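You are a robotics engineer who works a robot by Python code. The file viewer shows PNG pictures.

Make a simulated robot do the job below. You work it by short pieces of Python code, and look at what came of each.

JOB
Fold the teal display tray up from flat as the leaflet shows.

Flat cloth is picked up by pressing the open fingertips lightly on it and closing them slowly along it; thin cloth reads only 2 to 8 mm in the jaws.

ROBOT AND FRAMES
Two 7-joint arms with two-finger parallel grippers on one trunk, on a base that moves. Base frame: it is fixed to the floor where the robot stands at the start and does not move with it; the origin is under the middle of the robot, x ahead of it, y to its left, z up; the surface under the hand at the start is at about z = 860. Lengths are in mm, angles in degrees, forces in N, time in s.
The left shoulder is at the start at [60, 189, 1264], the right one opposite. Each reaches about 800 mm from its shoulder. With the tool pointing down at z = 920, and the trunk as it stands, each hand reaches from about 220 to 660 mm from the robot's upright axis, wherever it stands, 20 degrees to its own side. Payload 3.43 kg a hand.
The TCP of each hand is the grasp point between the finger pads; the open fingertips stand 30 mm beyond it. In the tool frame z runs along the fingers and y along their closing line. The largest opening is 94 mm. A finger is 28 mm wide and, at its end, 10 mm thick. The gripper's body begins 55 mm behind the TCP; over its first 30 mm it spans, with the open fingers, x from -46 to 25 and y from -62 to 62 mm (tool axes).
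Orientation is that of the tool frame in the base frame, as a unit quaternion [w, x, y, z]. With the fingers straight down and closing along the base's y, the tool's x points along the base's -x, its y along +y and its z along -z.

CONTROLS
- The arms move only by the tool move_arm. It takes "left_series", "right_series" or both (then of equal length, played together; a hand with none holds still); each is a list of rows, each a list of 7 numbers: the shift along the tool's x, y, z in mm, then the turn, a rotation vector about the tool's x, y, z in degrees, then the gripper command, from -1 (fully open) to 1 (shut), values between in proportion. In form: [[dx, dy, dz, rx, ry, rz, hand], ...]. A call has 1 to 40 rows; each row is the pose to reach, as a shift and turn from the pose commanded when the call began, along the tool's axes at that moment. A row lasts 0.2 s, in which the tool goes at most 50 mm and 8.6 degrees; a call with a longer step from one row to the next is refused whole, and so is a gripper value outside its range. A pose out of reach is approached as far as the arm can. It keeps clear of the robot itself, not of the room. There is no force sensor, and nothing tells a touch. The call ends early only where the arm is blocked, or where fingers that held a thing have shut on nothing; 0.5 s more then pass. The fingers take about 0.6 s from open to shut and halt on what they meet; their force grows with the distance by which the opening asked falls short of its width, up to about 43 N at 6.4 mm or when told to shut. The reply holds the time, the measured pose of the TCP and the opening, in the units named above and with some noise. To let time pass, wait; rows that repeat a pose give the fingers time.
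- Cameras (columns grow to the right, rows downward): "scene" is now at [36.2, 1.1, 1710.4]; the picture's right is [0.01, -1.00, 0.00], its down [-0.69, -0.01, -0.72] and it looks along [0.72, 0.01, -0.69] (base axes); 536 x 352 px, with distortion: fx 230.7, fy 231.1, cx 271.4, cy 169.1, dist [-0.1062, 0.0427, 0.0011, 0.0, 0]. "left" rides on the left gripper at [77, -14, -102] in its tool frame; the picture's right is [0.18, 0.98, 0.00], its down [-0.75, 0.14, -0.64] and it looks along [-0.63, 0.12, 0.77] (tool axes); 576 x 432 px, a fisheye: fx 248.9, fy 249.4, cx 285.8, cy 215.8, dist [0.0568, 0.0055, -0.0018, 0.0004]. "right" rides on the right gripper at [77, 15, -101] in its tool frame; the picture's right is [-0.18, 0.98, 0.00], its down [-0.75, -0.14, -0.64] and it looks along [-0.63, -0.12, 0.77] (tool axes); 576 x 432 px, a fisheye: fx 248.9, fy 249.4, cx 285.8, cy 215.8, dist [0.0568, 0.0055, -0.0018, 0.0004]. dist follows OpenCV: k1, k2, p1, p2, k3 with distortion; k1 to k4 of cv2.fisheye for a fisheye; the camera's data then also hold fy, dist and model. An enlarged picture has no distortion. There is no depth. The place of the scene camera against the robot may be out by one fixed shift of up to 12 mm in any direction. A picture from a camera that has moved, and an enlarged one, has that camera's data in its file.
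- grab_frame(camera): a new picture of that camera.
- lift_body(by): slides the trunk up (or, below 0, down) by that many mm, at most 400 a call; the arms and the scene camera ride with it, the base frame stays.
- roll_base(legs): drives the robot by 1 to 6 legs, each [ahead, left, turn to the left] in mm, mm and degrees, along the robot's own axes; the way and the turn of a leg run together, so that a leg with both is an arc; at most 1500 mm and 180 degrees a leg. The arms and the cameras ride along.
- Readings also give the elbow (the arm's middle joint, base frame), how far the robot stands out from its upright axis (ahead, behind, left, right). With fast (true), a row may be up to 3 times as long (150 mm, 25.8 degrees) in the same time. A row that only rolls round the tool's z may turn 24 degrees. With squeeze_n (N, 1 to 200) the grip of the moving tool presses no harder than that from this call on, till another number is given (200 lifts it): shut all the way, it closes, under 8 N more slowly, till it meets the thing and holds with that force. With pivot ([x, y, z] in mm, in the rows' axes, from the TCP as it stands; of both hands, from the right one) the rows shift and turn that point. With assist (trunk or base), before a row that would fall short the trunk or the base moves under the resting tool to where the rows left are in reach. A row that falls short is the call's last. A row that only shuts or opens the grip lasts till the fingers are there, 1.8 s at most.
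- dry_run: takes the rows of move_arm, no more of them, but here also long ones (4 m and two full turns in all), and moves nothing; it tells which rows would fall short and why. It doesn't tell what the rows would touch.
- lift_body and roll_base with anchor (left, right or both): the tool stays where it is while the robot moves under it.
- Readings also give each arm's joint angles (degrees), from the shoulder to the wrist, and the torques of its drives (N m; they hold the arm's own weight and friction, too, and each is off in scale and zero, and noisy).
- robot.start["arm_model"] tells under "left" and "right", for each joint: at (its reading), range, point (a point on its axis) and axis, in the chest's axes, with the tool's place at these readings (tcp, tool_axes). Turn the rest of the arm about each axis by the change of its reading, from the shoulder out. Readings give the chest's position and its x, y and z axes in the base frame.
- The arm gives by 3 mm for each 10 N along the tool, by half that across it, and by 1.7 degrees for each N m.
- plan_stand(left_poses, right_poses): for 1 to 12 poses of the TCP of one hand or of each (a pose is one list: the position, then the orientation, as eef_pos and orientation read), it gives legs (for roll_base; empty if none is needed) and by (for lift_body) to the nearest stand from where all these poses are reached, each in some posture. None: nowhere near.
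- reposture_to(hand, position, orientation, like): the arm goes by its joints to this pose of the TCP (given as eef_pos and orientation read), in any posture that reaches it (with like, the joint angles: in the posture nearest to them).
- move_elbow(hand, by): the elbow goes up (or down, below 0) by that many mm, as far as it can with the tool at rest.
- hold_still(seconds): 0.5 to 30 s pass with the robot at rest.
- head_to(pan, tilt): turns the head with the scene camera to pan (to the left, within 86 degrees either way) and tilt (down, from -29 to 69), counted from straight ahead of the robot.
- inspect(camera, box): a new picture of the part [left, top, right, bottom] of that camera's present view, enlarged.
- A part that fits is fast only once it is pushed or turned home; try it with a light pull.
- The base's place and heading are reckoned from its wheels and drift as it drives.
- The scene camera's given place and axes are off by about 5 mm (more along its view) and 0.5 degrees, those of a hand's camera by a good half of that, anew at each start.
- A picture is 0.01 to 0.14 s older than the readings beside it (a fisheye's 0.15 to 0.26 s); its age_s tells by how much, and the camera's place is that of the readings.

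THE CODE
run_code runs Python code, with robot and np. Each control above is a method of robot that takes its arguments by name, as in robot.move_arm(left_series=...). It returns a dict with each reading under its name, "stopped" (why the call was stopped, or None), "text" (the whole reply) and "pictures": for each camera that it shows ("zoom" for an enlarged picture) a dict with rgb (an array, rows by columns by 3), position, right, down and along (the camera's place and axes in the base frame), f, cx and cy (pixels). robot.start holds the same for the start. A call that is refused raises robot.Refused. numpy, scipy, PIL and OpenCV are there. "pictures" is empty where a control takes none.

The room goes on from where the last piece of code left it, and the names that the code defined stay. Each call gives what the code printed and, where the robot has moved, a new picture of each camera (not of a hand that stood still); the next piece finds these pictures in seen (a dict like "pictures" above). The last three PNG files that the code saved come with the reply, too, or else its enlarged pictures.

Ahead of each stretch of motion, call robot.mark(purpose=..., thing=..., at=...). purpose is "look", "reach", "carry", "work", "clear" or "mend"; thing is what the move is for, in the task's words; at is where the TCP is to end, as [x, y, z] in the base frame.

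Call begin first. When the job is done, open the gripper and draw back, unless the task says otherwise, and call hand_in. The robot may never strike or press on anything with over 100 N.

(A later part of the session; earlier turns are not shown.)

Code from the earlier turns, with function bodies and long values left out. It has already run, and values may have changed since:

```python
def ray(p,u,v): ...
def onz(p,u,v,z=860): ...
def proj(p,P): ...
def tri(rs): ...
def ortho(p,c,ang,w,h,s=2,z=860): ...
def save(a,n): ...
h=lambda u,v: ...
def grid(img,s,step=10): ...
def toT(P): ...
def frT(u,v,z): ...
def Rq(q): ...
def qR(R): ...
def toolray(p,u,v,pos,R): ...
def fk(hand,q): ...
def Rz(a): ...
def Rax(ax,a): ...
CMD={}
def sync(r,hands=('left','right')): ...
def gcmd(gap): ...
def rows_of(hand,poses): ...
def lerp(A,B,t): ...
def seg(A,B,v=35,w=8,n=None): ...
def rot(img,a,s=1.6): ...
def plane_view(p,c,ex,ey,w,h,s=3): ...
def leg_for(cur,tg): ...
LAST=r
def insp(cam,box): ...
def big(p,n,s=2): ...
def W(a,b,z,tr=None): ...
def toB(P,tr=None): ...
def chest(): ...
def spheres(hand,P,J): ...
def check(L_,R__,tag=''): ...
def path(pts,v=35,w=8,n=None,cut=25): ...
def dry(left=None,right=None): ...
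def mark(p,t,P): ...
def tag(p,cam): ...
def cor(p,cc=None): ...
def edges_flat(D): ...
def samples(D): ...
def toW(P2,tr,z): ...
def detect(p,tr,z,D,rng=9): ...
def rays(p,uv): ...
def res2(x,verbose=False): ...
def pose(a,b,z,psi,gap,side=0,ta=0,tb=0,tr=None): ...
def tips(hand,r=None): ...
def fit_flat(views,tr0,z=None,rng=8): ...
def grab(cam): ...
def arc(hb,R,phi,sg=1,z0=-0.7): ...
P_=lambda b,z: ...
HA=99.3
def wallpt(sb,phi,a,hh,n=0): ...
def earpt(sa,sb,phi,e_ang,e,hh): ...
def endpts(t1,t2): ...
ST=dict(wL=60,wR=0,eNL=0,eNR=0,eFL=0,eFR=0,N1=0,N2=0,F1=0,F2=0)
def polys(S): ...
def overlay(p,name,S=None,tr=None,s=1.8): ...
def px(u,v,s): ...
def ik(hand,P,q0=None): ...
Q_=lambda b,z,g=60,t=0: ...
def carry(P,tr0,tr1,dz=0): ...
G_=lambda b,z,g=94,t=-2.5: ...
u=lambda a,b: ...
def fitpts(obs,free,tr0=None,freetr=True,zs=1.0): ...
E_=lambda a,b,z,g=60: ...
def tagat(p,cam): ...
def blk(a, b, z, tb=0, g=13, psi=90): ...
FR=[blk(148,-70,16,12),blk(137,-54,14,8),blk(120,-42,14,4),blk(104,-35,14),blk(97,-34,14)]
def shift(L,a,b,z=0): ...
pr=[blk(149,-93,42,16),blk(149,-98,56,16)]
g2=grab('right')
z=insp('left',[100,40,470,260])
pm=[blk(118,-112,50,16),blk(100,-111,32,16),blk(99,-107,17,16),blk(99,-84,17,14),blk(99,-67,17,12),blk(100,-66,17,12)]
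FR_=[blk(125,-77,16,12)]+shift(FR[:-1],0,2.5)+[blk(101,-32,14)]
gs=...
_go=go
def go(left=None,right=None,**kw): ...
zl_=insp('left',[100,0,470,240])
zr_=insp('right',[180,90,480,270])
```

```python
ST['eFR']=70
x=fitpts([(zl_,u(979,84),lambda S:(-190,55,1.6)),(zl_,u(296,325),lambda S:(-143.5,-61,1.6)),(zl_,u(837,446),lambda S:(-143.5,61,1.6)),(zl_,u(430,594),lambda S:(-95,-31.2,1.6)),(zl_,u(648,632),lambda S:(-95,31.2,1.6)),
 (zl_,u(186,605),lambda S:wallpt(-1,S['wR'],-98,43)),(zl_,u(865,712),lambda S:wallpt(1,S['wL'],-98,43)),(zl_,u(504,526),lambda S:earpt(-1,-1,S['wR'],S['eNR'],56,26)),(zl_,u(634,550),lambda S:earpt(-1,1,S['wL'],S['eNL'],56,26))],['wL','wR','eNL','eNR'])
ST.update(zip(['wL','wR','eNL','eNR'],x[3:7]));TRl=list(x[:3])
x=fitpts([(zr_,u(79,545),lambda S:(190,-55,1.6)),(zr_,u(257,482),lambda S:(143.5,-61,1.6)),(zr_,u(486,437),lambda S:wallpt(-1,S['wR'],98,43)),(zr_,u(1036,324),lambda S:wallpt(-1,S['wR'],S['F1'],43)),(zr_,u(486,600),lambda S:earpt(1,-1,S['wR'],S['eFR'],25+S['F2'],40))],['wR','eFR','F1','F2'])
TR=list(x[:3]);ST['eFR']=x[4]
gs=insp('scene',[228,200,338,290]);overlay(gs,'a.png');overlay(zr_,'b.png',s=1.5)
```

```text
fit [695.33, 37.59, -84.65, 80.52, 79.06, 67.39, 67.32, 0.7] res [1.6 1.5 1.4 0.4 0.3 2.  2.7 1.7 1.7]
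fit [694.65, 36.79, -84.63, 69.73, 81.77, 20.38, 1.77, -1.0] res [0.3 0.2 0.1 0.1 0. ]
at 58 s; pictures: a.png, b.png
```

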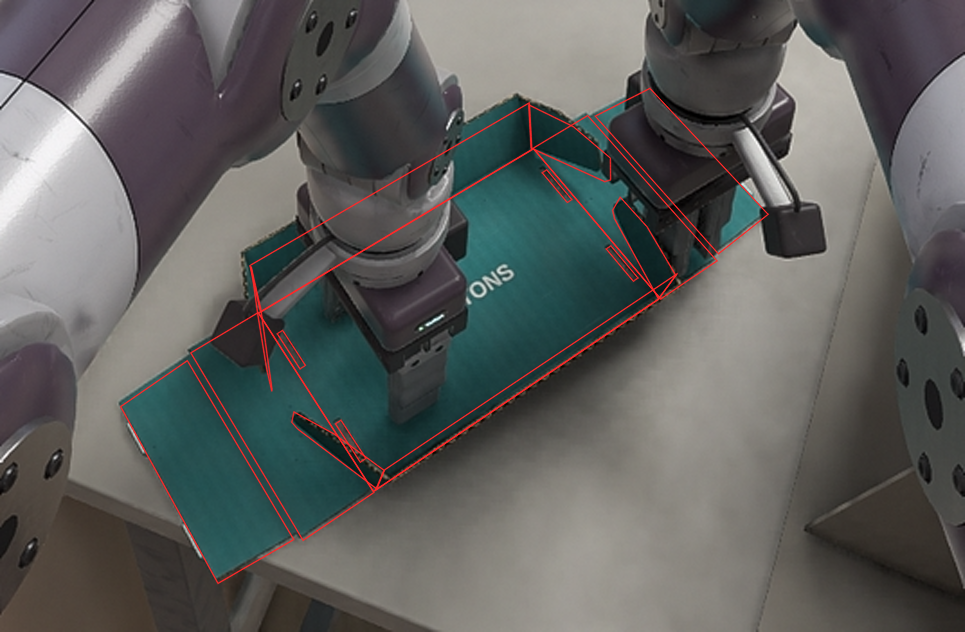

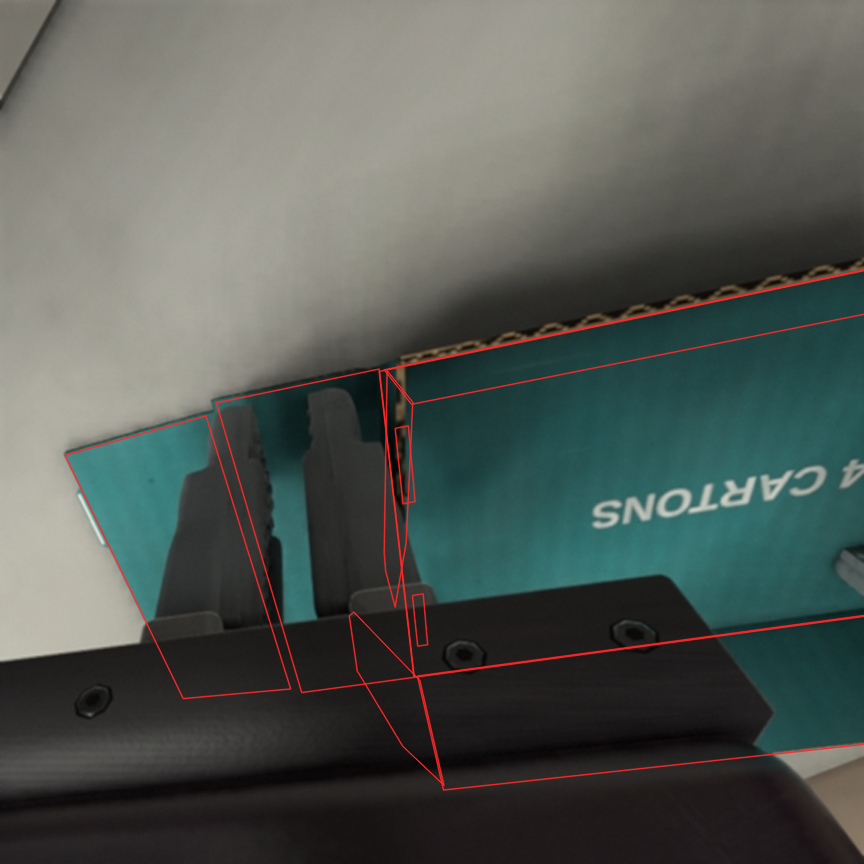

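```python
TR=[695.0,37.2,-84.63];ST.update(wL=70,wR=72,eFR=68)
pl_=[pose(-57,-1,6,0,60),pose(-70,0,6,0,60),pose(-70,0,-1,0,60),pose(-70,0,-6,0,60)]
mark('mend','floor of the teal display tray',pl_[-1]);r=go(pl_)
pr=[blk(114,-38,14,2),blk(105,-35,14)]
mark('work','far right ear',pr[-1]);r=go(right=pr)
F_=lambda a,z,g=94,t=2.0,b=0:pose(a,b,z,90,g,-1,ta=t)
pr=[blk(132,-22,22),pose(152,-6,44,90,30),pose(152,0,56,90,70,ta=1),F_(198,52),F_(197,30),F_(196,10)]
for b_ in pr: check(CMD['left'],b_)
if dry(None,pr):
    mark('reach','far end wall',pr[-1]);r=go(right=pr[:4]);print(tips('right'))
    z=insp('right',[180,40,420,270]);overlay(z,'a.png')
```

```text
left [687.1, 109.4, 892.1] err [-1.3  2.5  8.1] [-0.3 -0.2 -0.1] gap 60.2 q [-24.1, 54.9, 28.0, 79.2, 0.3, 17.6, -32.2] tau [-1.24, -6.64, -6.11, -0.73, -0.12, -1.29, 0.09]
right [658.1, -93.9, 904.1] err [-2.3  0.4  0.8] [-0.1 -0.2  0.1] gap 12.7 q [-3.5, 62.0, 18.4, 72.5, -4.0, 30.3, -25.3] tau [0.19, -14.25, -7.31, -3.57, 0.04, 0.11, 0.02]
t 58.9 chest [296.3, 297.4, 1266.9]
left [687.1, 109.3, 892.1] err [-1.3  2.4  8.1] [-0.2 -0.  -0. ] gap 60.2 q [-24.1, 55.0, 27.9, 79.1, 0.2, 17.8, -32.1] tau [-0.8, -6.94, -6.86, -1.15, -0.08, -1.7, 0.01]
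right [667.5, -69.5, 904.6] err [-2.5  1.1  0.6] [-0.1 -0.1  0.1] gap 12.7 q [-5.9, 59.5, 20.5, 75.5, 0.1, 24.3, -28.3] tau [-0.16, -14.38, -6.74, -2.62, 0.07, 0.03, 0.06]
t 60.5 chest [296.2, 297.3, 1266.5]
 arms 87 (38, 46) leaflet 89 wall 74 L [-24.  57.  28.  77.   0.  19. -32.] 0 R [ -4.  62.  20.  66.  -0.  32. -30.] 0
 arms 110 (36, 46) leaflet 89 wall 74 L [-24.  57.  28.  77.   0.  19. -32.] 0 R [ -3.  62.  20.  59.  -0.  38. -31.] 0
 arms 111 (35, 46) leaflet 87 wall 74 L [-24.  57.  28.  77.   0.  19. -32.] 0 R [ -3.  61.  20.  58.   1.  41. -32.] 0
 arms 102 (39, 54) leaflet 87 wall 74 L [-24.  57.  28.  77.   0.  19. -32.] 0 R [ -2.  62.  20.  57.   3.  42. -34.] 0
 arms 102 (39, 53) leaflet 95 wall 74 L [-24.  57.  28.  77.   0.  19. -32.] 0 R [ -2.  65.  20.  54.   3.  41. -34.] 0
 arms 102 (39, 52) leaflet 89 wall 74 L [-24.  57.  28.  77.   0.  19. -32.] 0 R [ -2.  68.  20.  52.   3.  40. -34.] 0
dry: every row is in reach
left [687.1, 109.3, 892.1] err [-1.3  2.4  8.1] [-0.3 -0.  -0. ] gap 60.2 q [-24.1, 54.9, 28.0, 79.2, 0.2, 17.7, -32.1] tau [-0.63, -7.04, -6.64, -1.02, -0.06, -1.61, -0.02]
right [708.2, -111.0, 943.8] err [-1.   3.2  0.2] [-0.2 -0.2  0. ] gap 94.0 q [-2.4, 63.8, 12.8, 64.9, 2.6, 39.2, -33.8] tau [0.45, -16.07, -7.42, -3.92, 0.04, -0.04, 0.01]
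t 61.8 chest [296.4, 297.1, 1266.5]
[array([100.9,  -0.6,  55.3]), array([194.8,  -0.6,  52.3])]
at 62 s; pictures: scene, right, left, a.png
```

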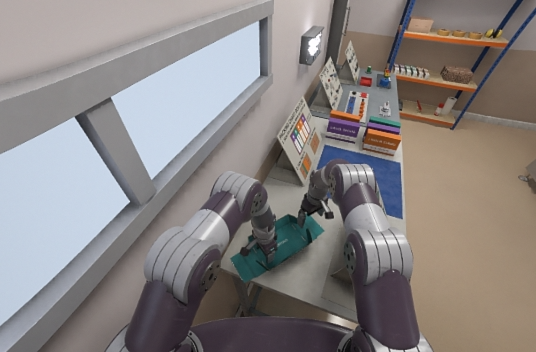

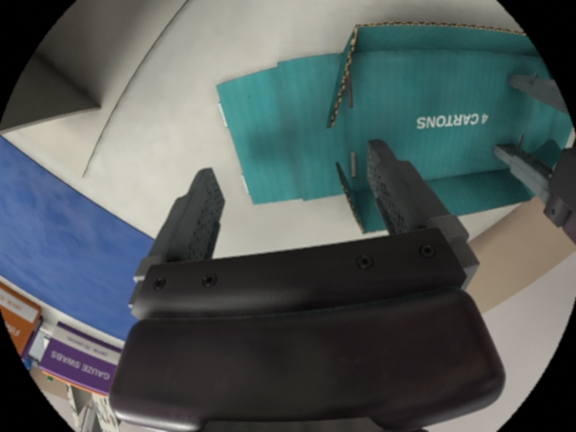

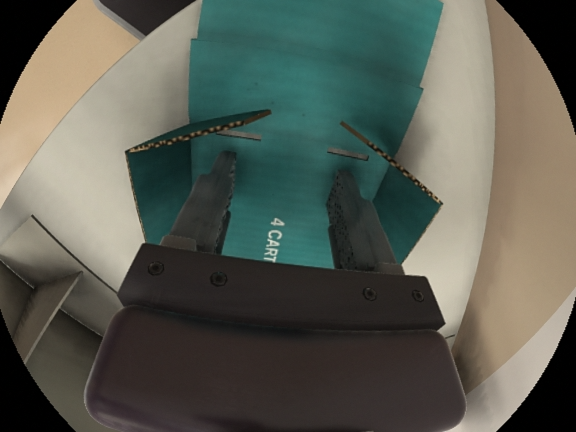

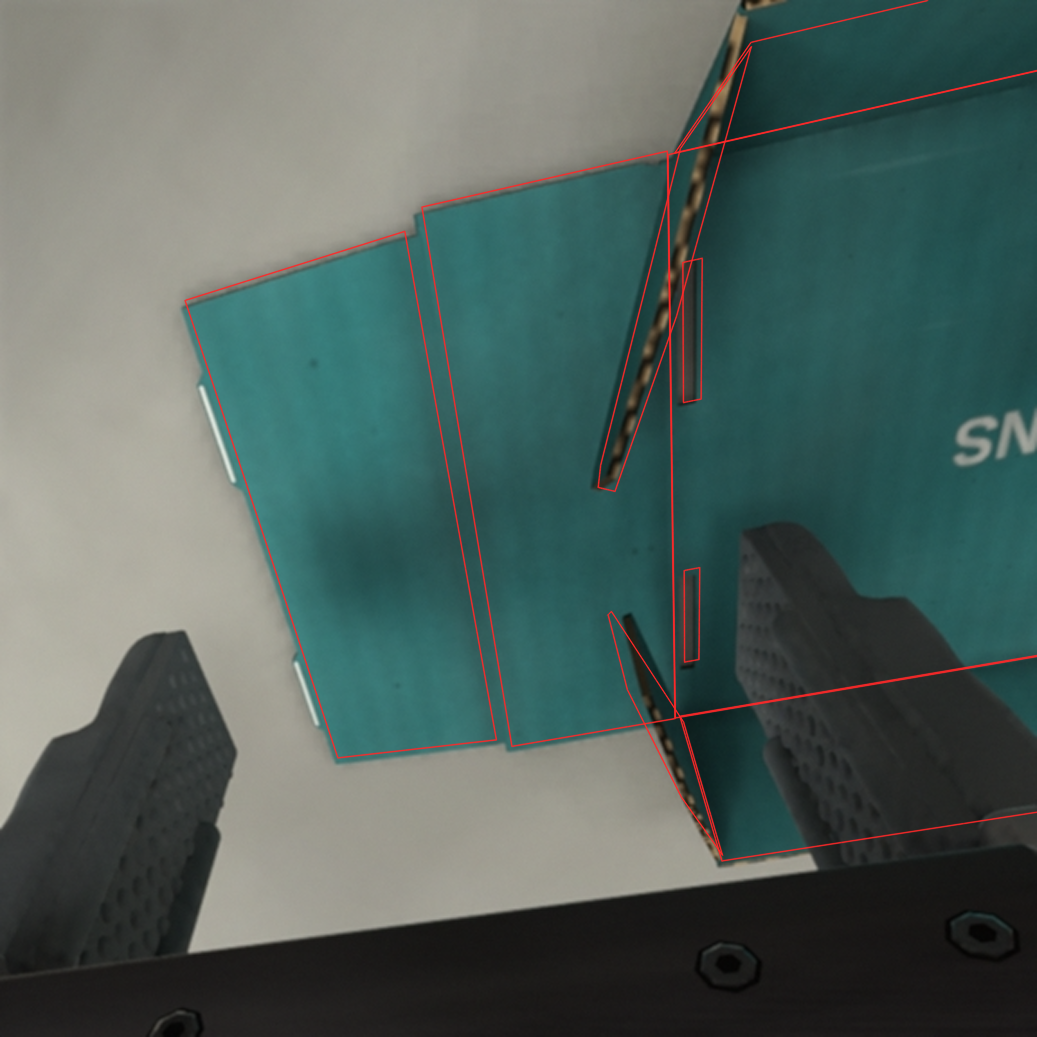

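```python
sync(LAST,['right']);CMD['left']=(CMD['left'][0]+[-1.3,2.4,0],CMD['left'][1],CMD['left'][2])
TR=[695.9,36.7,-84.63];ST.update(wR=68,eFL=73,eFR=68)
F_=lambda a,z,g=94,t=2.2,b=0:pose(a,b,z,90,g,-1,ta=t)
pr=[F_(194.5,25),F_(194,6),F_(193.5,-1),F_(192,-4),F_(187,-4)]
mark('reach','far end wall',pr[-1]);r=go(right=pr);print(tips('right'))
z=insp('right',[150,130,270,250]);big(z,'a.png',1.5)
z=insp('right',[130,30,420,270]);overlay(z,'b.png',s=1.5)
```

```text
left [687.1, 109.2, 892.1] err [-0.  -0.1  8.1] [-0.2 -0.2 -0. ] gap 60.2 q [-24.0, 55.0, 27.9, 79.1, 0.1, 17.8, -32.1] tau [-1.56, -6.92, -6.58, -1.35, 0.02, -1.58, -0.02]
right [708.5, -108.5, 892.2] err [-0.6 -4.6  4.4] [-0.7  0.1  0. ] gap 94.0 q [-3.1, 72.2, 12.8, 59.0, 2.1, 36.8, -32.5] tau [-2.59, -13.35, -5.71, -2.08, 0.82, 0.15, -0.03]
t 63.2 chest [295.8, 297.0, 1266.6]
[array([98. , -1.1,  3.4]), array([191.9,  -1.1,   1. ])]
at 63 s; pictures: scene, right, a.png, b.png
```

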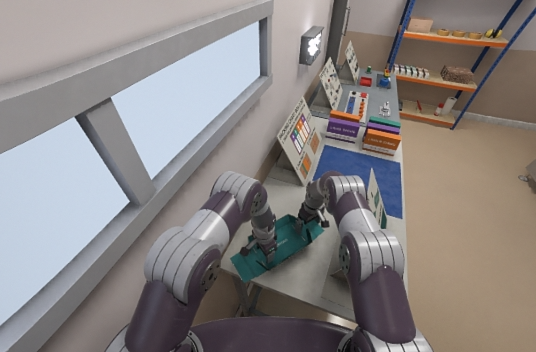

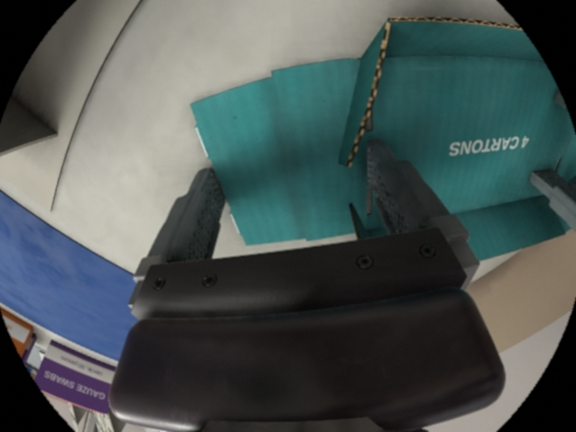

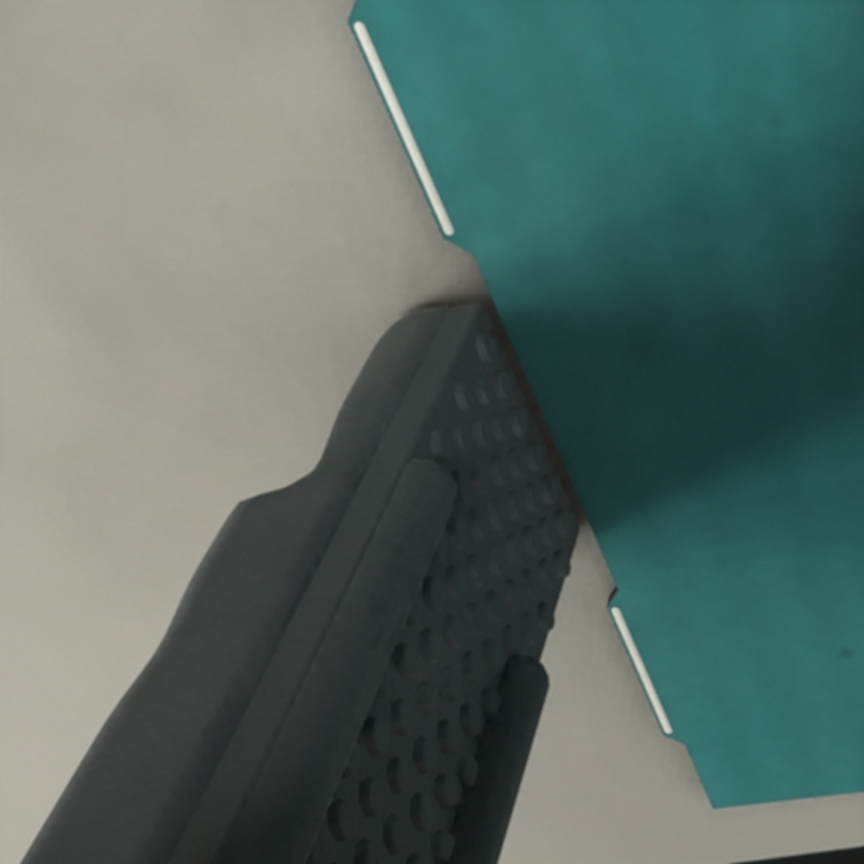

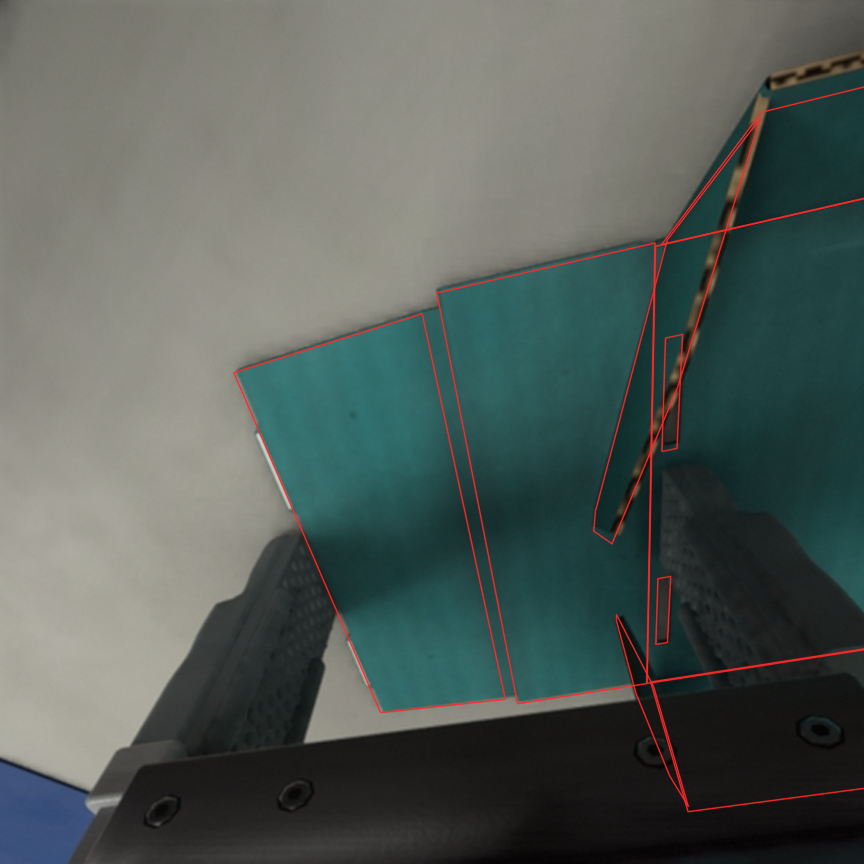

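```python
pr=[F_(185,-2)]
mark('work','far end wall',pr[-1]);r=go(right=pr);print(tips('right'))
z=insp('right',[150,130,270,250]);big(z,'a.png',1.5)
z=insp('right',[130,30,420,270]);overlay(z,'b.png',s=1.5)
```

```text
left [687.1, 109.1, 892.1] err [-0.  -0.2  8.1] [-0.1 -0.1 -0. ] gap 60.2 q [-24.0, 54.9, 28.0, 79.2, 0.0, 17.8, -32.0] tau [-1.91, -8.01, -6.79, -1.19, 0.01, -2.08, 0.1]
right [708.5, -108.3, 892.3] err [-0.4 -6.4  2.5] [-0.7 -0.   0. ] gap 94.0 q [-3.1, 72.0, 12.9, 59.3, 2.2, 36.5, -32.6] tau [-4.67, -13.49, -5.18, -1.19, 1.45, 0.6, -0.04]
t 63.5 chest [296.2, 295.8, 1266.2]
[array([97.8, -1.1,  3.5]), array([191.7,  -1. ,   1.1])]
at 64 s; pictures: scene, a.png, b.png
```

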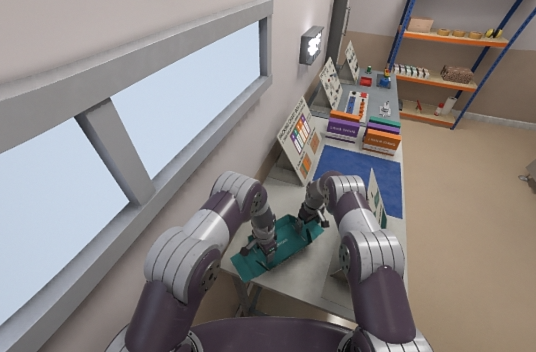

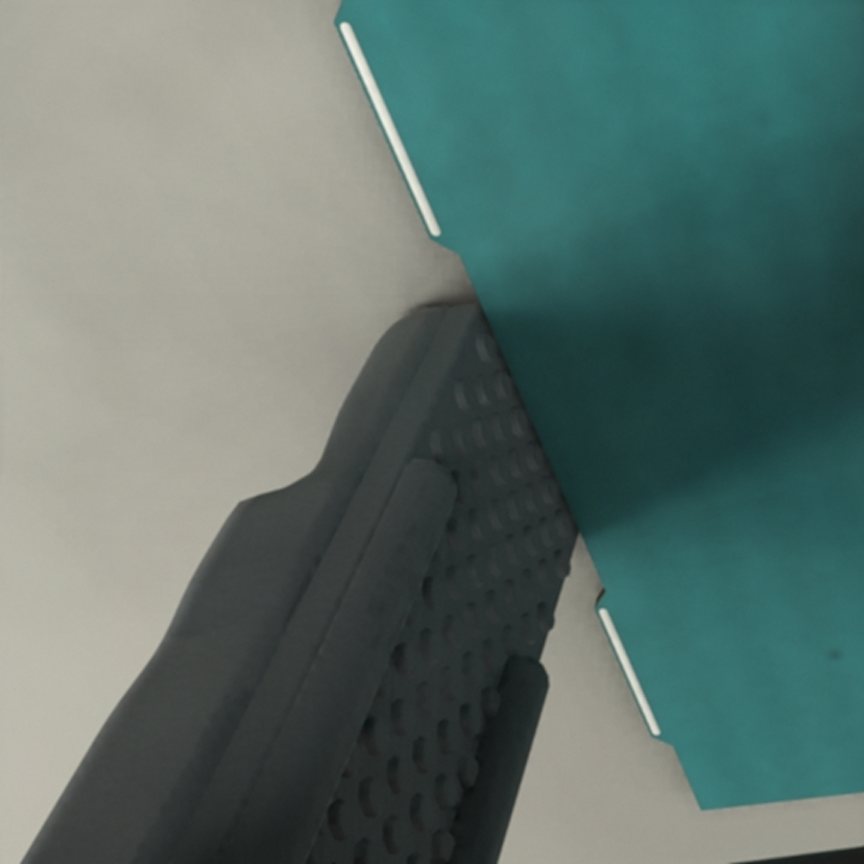

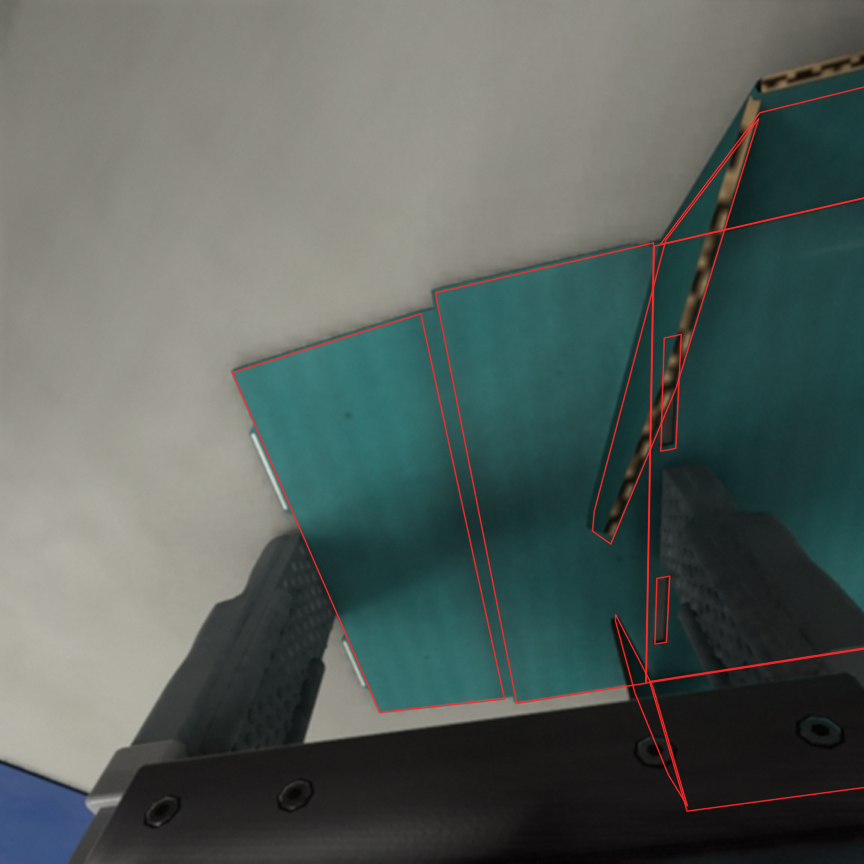

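```python
pr=[F_(185.3,6.5),F_(181,17.5),F_(172.5,27)]
mark('work','far end wall',pr[-1]);r=go(right=pr);print(tips('right'))
z=insp('right',[150,130,270,250]);big(z,'a.png',1.5)
ST['F2']=45;z=insp('right',[130,10,420,270]);overlay(z,'b.png',s=1.5)
```

```text
left [687.2, 109.2, 892.1] err [ 0.1 -0.1  8.1] [-0.2 -0.1 -0. ] gap 60.2 q [-24.1, 54.9, 28.0, 79.1, 0.2, 17.8, -32.1] tau [-1.04, -7.66, -6.24, -0.73, -0.16, -1.64, 0.06]
right [707.0, -92.7, 921.2] err [-0.8 -3.3  2.4] [-0.6 -0.5 -0.1] gap 94.0 q [-4.5, 65.3, 14.6, 64.9, 2.8, 35.7, -31.8] tau [-0.88, -13.85, -6.64, -2.88, 0.51, 0.38, 0.0]
t 64.6 chest [297.3, 297.1, 1266.1]
[array([82.1, -0.8, 32.5]), array([176. ,  -0.9,  29.9])]
at 65 s; pictures: scene, right, a.png, b.png
```

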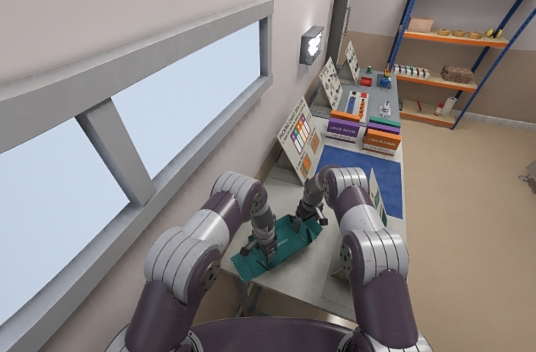

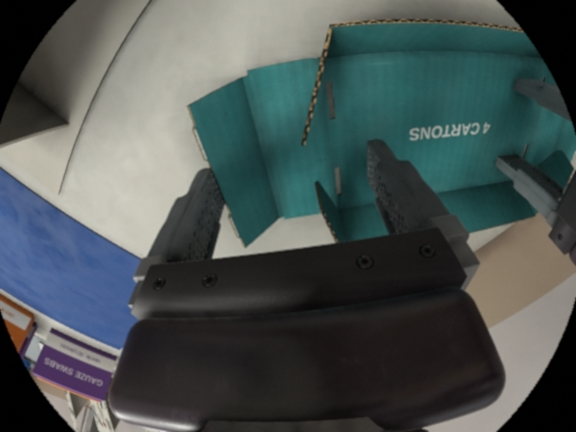

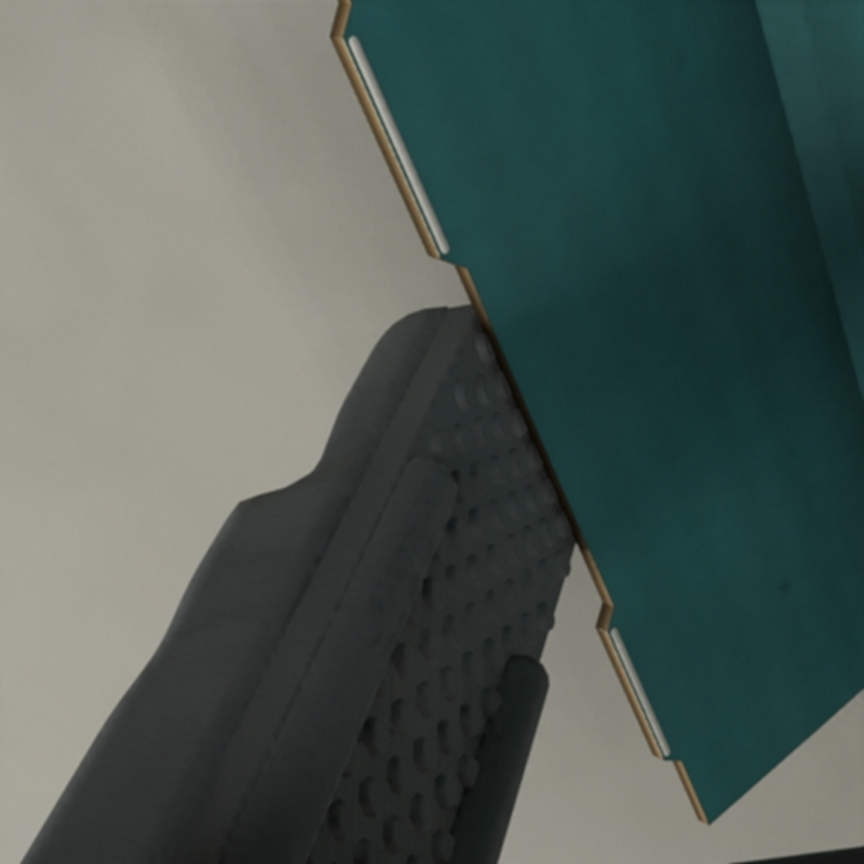

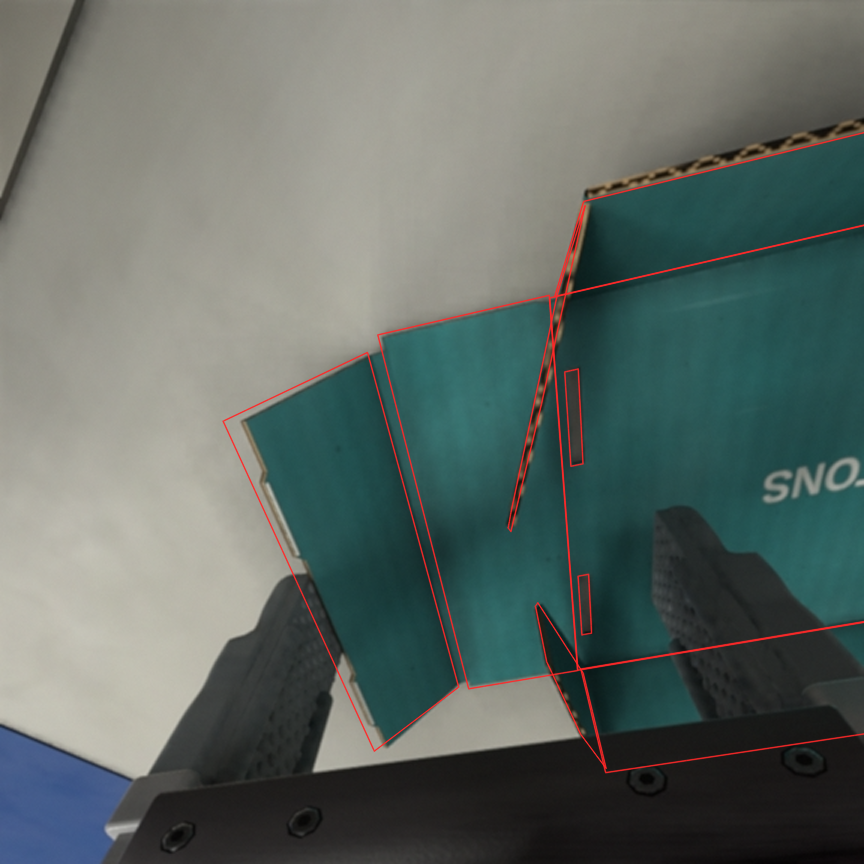

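```python
def arcF(ang,R): return HA+R*np.cos(np.radians(ang)),R*np.sin(np.radians(ang))
pr=[F_(*arcF(an,R)) for an,R in [(31,79),(44,79),(58,79),(72,79),(84,79)]]
check(CMD['left'],pr[-1])
mark('work','far end wall',pr[-1]);r=go(right=pr);print(tips('right'))
ST.update(F1=57,F2=53);z=insp('right',[130,20,420,270]);overlay(z,'b.png',s=1.8)
gs=insp('scene',[265,195,345,270]);overlay(gs,'a.png')
```

```text
arms 15 (39, 55) leaflet 119 wall 73 L [-24.  56.  28.  78.   0.  18. -32.] 0 R [-12.  54.  15.  78.   4.  34. -25.] 0
left [687.2, 109.1, 892.1] err [ 0.1 -0.2  8.1] [-0.2 -0.1 -0. ] gap 60.2 q [-24.1, 55.0, 27.9, 79.1, 0.2, 17.8, -32.1] tau [-0.58, -7.53, -6.31, -0.97, -0.14, -1.68, 0.0]
right [700.4, -28.2, 970.9] err [-1.3 -3.4  0.6] [ 0.1 -0.1  0. ] gap 94.0 q [-11.3, 52.3, 18.0, 76.9, 3.9, 33.7, -26.0] tau [0.12, -13.46, -6.97, -3.59, 0.25, 0.17, -0.01]
t 66.2 chest [297.3, 297.3, 1266.1]
[array([16.9, -1.6, 82.8]), array([110.8,  -1.5,  79. ])]
at 66 s; pictures: scene, right, b.png, a.png
```

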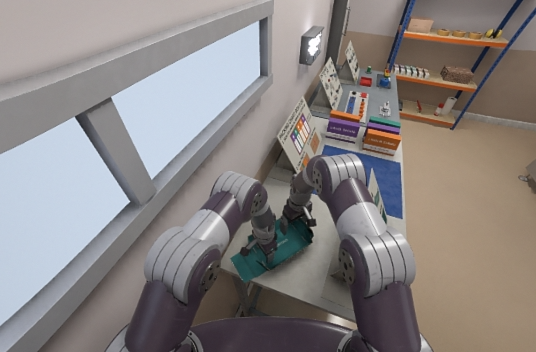

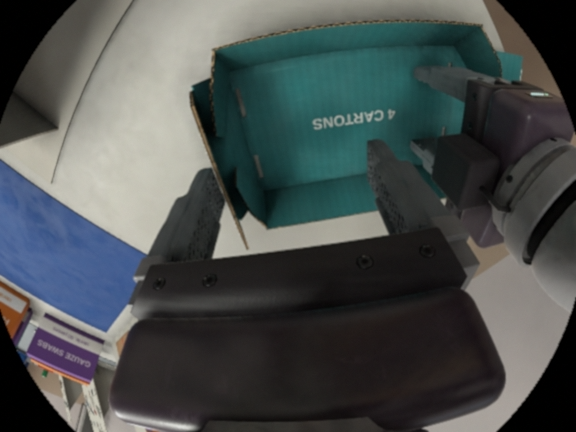

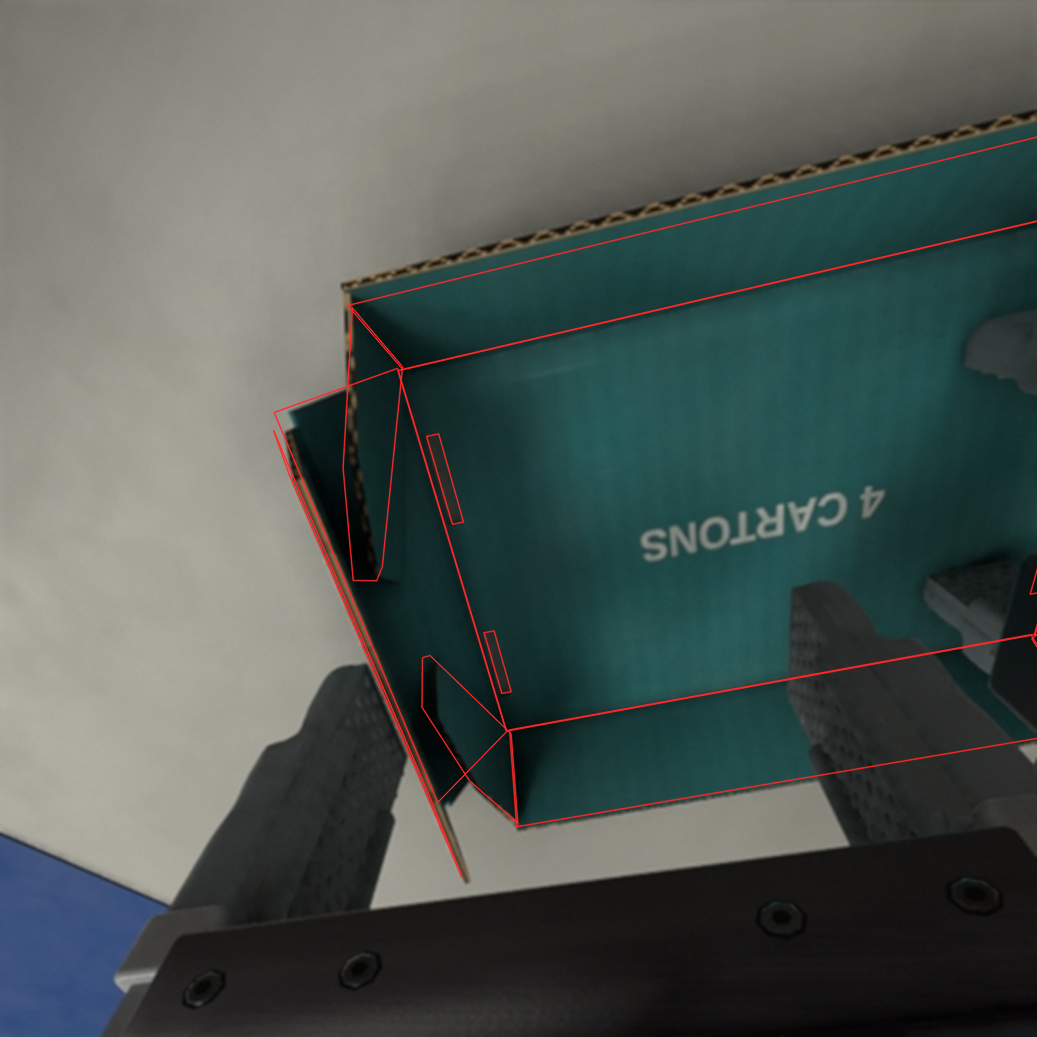

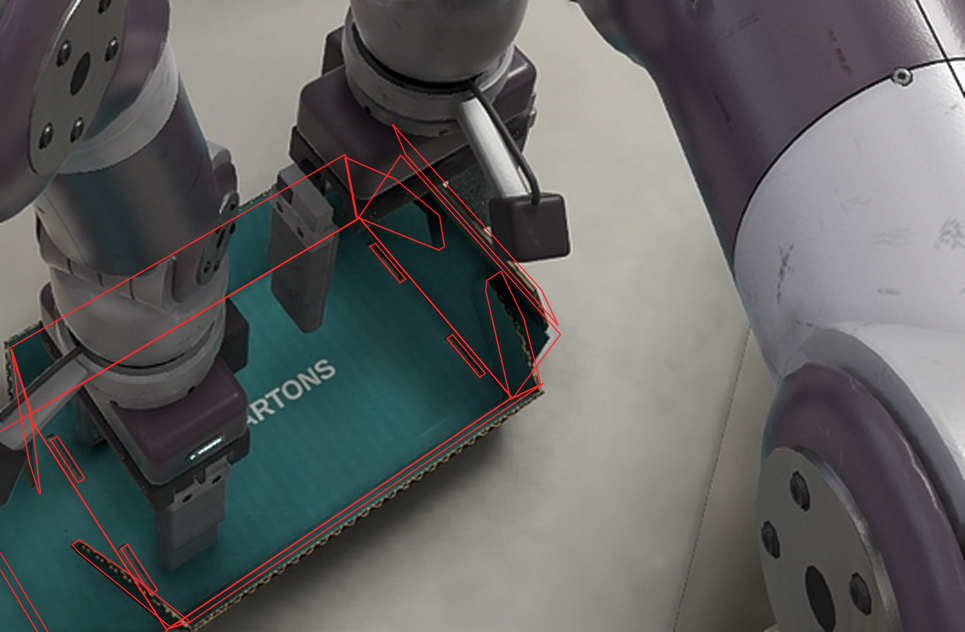

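```python
pr=[F_(*arcF(an,79),g=g,t=t) for an,g,t in [(95,72,3),(104,50,4),(112,30,5),(117,30,5)]]
for p in pr: check(CMD['left'],p)
mark('work','far end wall',pr[-1]);r=go(right=pr);print(tips('right'))
ST.update(F1=90,F2=50,eFL=90,eFR=90,wR=64);z=insp('right',[180,30,420,270]);overlay(z,'b.png',s=1.8)
gs=insp('scene',[265,195,345,270]);overlay(gs,'a.png')
```

```text
arms 22 (39, 55) leaflet 120 wall 73 L [-24.  56.  28.  78.   0.  18. -32.] 0 R [-12.  53.  18.  76.   5.  34. -26.] 0
 arms 23 (34, 46) leaflet 120 wall 73 L [-24.  56.  28.  78.   0.  18. -32.] 0 R [-11.  53.  18.  76.   6.  35. -28.] 0
 arms 24 (34, 46) leaflet 120 wall 73 L [-24.  56.  28.  78.   0.  18. -32.] 0 R [-11.  54.  18.  75.   8.  35. -30.] 0
 arms 18 (34, 46) leaflet 122 wall 73 L [-24.  56.  28.  78.   0.  18. -32.] 0 R [-12.  54.  18.  75.   8.  35. -29.] 0
left [687.2, 109.1, 892.1] err [ 0.1 -0.2  8.1] [-0.2 -0.1 -0. ] gap 60.2 q [-24.1, 55.0, 27.9, 79.1, 0.2, 17.8, -32.1] tau [-0.39, -6.82, -6.37, -0.8, -0.17, -1.36, 0.02]
right [700.2, -14.7, 963.3] err [-0.5 -0.5  1.7] [ 0.2  0.1 -0.1] gap 30.1 q [-11.5, 53.6, 18.1, 76.0, 8.3, 34.5, -29.5] tau [-0.12, -13.78, -7.05, -3.39, 0.21, 0.03, 0.04]
t 67.3 chest [297.3, 297.5, 1266.1]
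[array([33.9, -0.6, 74.8]), array([63.9, -0.6, 72.1])]
at 67 s; pictures: scene, right, b.png, a.png
```

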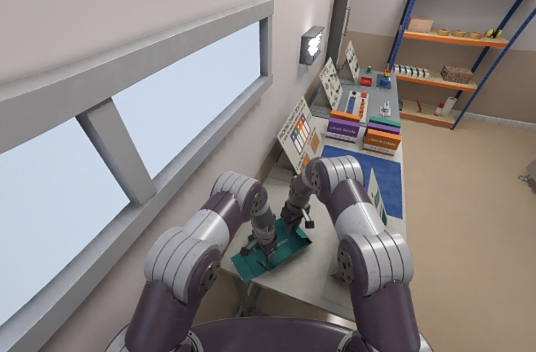

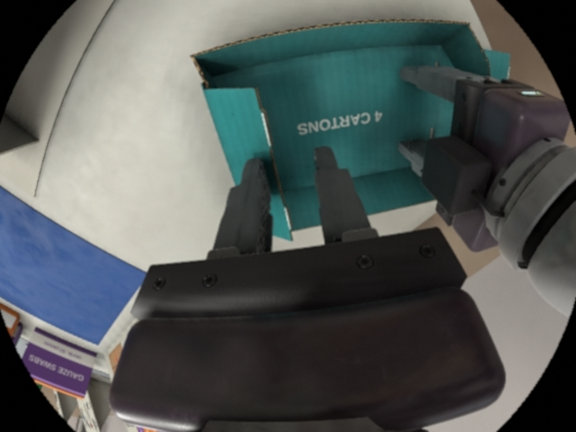

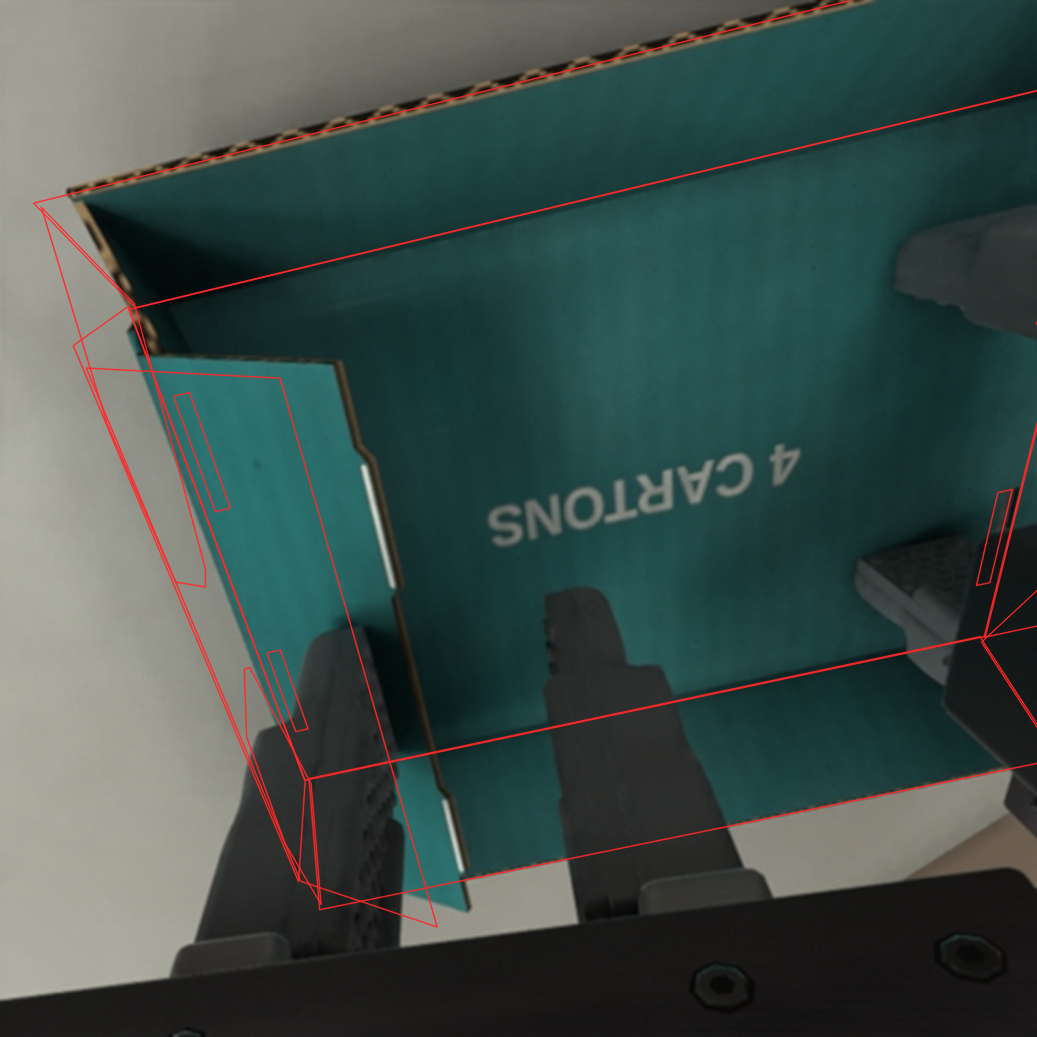

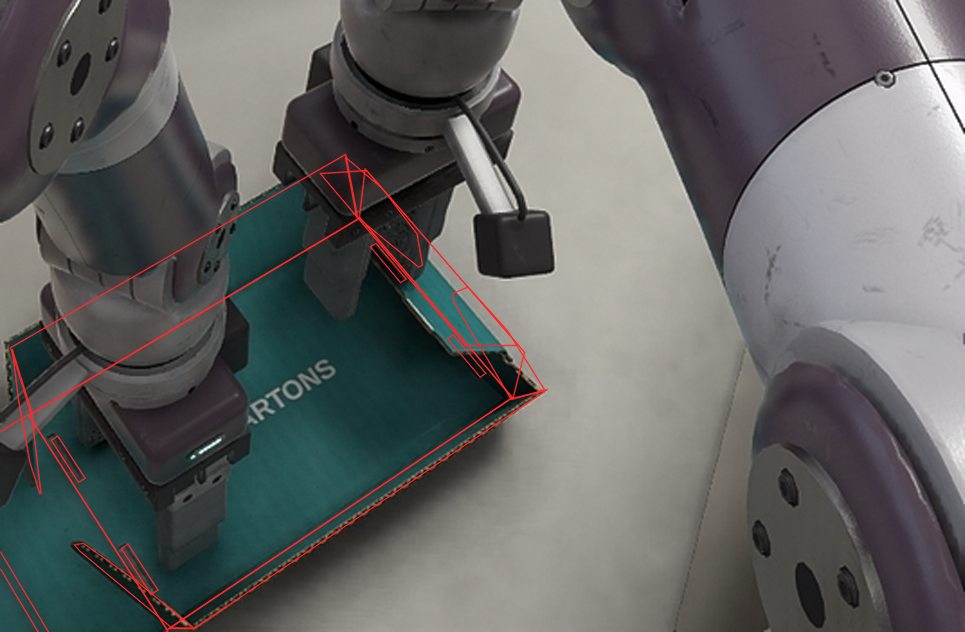

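```python
r=robot.grab_frame(camera='right');print(r.keys(),r['text']);print(r['pictures']['right']['position'],z['position'],seen['right']['position'])
z=insp('right',[180,30,420,270]);print(z['position']);overlay(z,'b.png',s=1.8)
```

```text
dict_keys(['stopped', 'text', 'taken', 'pictures']) taken
[ 621.6  -17.1 1064.7] [ 621.6  -17.1 1064.7] [ 621.6  -17.1 1064.7]
[ 621.6  -17.1 1064.7]
at 67 s; pictures: b.png
```

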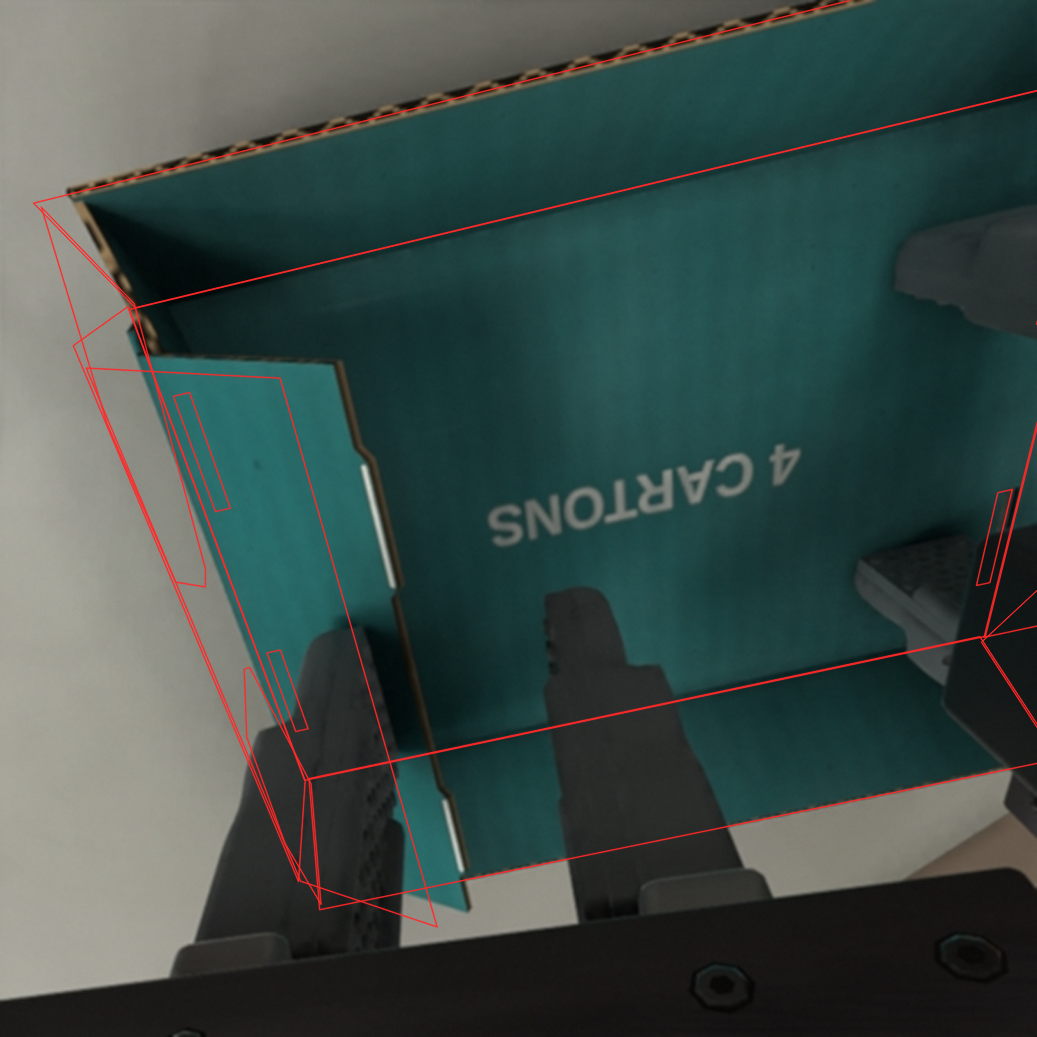

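```python
N_=lambda a,z,g=94,t=2.2,b=0:pose(-a,b,z,90,g,1,ta=-t)
L0=CMD['left']
pl_=[L0,L0]+path([L0,pose(-72,0,62,10,60),pose(-125,0,64,60,80),N_(195,54)],v=38,w=8.4,cut=15)
pr=[F_(72,86,30,4),pose(52,0,97,90,34,ta=3),pose(62,0,96,90,40,ta=3)]
n=len(pl_)
pr+=[pr[-1]]*(n-3-6)+[pose(45,0,92,90,50,ta=1),pose(35,0,60,90,60),pose(34,0,28,90,60),pose(34,0,8,90,60),pose(34,0,-1,90,60),pose(34,0,-7,90,60)]
for a_,b_ in zip(pl_,pr): check(a_,b_)
dry(pl_,pr)
```

```text
arms 25 (34, 46) leaflet 116 wall 73 L [-24.  56.  28.  78.   0.  18. -32.] 0 R [-11.  52.  18.  76.   6.  36. -28.] 0
 arms 18 (33, 46) leaflet 118 wall 73 L [-24.  56.  28.  78.   0.  18. -32.] 0 R [-12.  50.  18.  78.   5.  36. -26.] 0
 arms 27 (35, 46) leaflet 113 wall 73 L [-24.  50.  28.  82.   0.  20. -27.] 0 R [-11.  51.  18.  76.   5.  36. -27.] 0
 arms 30 (36, 46) leaflet 113 wall 73 L [-24.  46.  28.  84.   0.  22. -21.] 0 R [-11.  51.  18.  76.   5.  36. -27.] 0
 arms 32 (37, 46) leaflet 113 wall 73 L [-23.  44.  28.  87.   0.  21. -13.] 0 R [-11.  51.  18.  76.   5.  36. -27.] 0
 arms 33 (37, 46) leaflet 113 wall 73 L [-22.  43.  28.  89.   0.  20.  -6.] 0 R [-11.  51.  18.  76.   5.  36. -27.] 0
 arms 36 (37, 46) leaflet 113 wall 73 L [-22.  43.  28.  90.   0.  19.   1.] 0 R [-11.  51.  18.  76.   5.  36. -27.] 0
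 arms 41 (37, 46) leaflet 113 wall 67 L [-21.  42.  28.  92.   0.  18.   8.] 0 R [-11.  51.  18.  76.   5.  36. -27.] 0
 arms 26 (37, 46) leaflet 125 wall 59 L [-20.  42.  28.  94.   0.  16.  15.] 0 R [-14.  50.  18.  79.   2.  33. -21.] 0
 arms 16 (37, 46) leaflet 130 wall 53 L [-20.  41.  28.  96.   1.  15.  22.] 0 R [-16.  54.  18.  78.   0.  29. -18.] 0
 arms 33 (37, 46) leaflet 126 wall 48 L [-19.  41.  28.  97.   2.  13.  27.] 0 R [-16.  59.  18.  76.   0.  27. -18.] 0
 arms 40 (49, 46) leaflet 124 wall 44 L [-18.  41.  28.  99.   4.  12.  32.] 0 R [-16.  63.  18.  73.   0.  26. -18.] 0
 arms 43 (50, 46) leaflet 122 wall 41 L [-17.  41.  28. 100.   7.  10.  37.] 0 R [-16.  64.  18.  72.   0.  26. -18.] 0
 arms 48 (50, 46) leaflet 122 wall 39 L [-16.  41.  28. 102.  11.   8.  40.] 0 R [-16.  65.  18.  71.   0.  25. -18.] 0
dry: every row is in reach
at 67 s; pictures: scene
```

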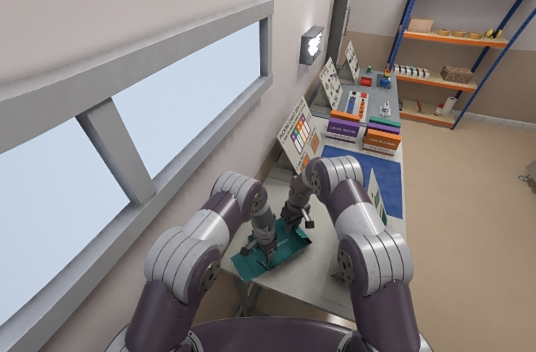

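```python
mark('clear','far end wall',pr[2]);r=go(right=[pr[0],pr[2]]);print(tips('right'))
ST.update(F1=70,F2=20,eFL=80,eFR=80);z=insp('right',[150,30,420,270]);overlay(z,'b.png',s=1.8)
gs=insp('scene',[265,195,345,270]);overlay(gs,'a.png')
```

```text
left [687.2, 109.0, 892.1] err [ 0.1 -0.3  8.1] [-0.2 -0.1 -0. ] gap 60.2 q [-24.1, 55.0, 27.9, 79.1, 0.3, 17.8, -32.1] tau [-0.39, -7.75, -6.11, -0.66, -0.22, -1.57, 0.06]
right [700.3, -28.8, 988.0] err [-1.5 -2.2  2. ] [ 0.3  0.1 -0.1] gap 40.4 q [-10.8, 50.6, 17.5, 77.4, 5.2, 36.0, -27.5] tau [0.52, -14.58, -7.57, -3.95, 0.04, 0.09, -0.01]
t 68.1 chest [297.3, 297.4, 1266.1]
[array([43.7, -1.8, 99.2]), array([84. , -1.8, 96.9])]
at 68 s; pictures: scene, right, b.png, a.png
```

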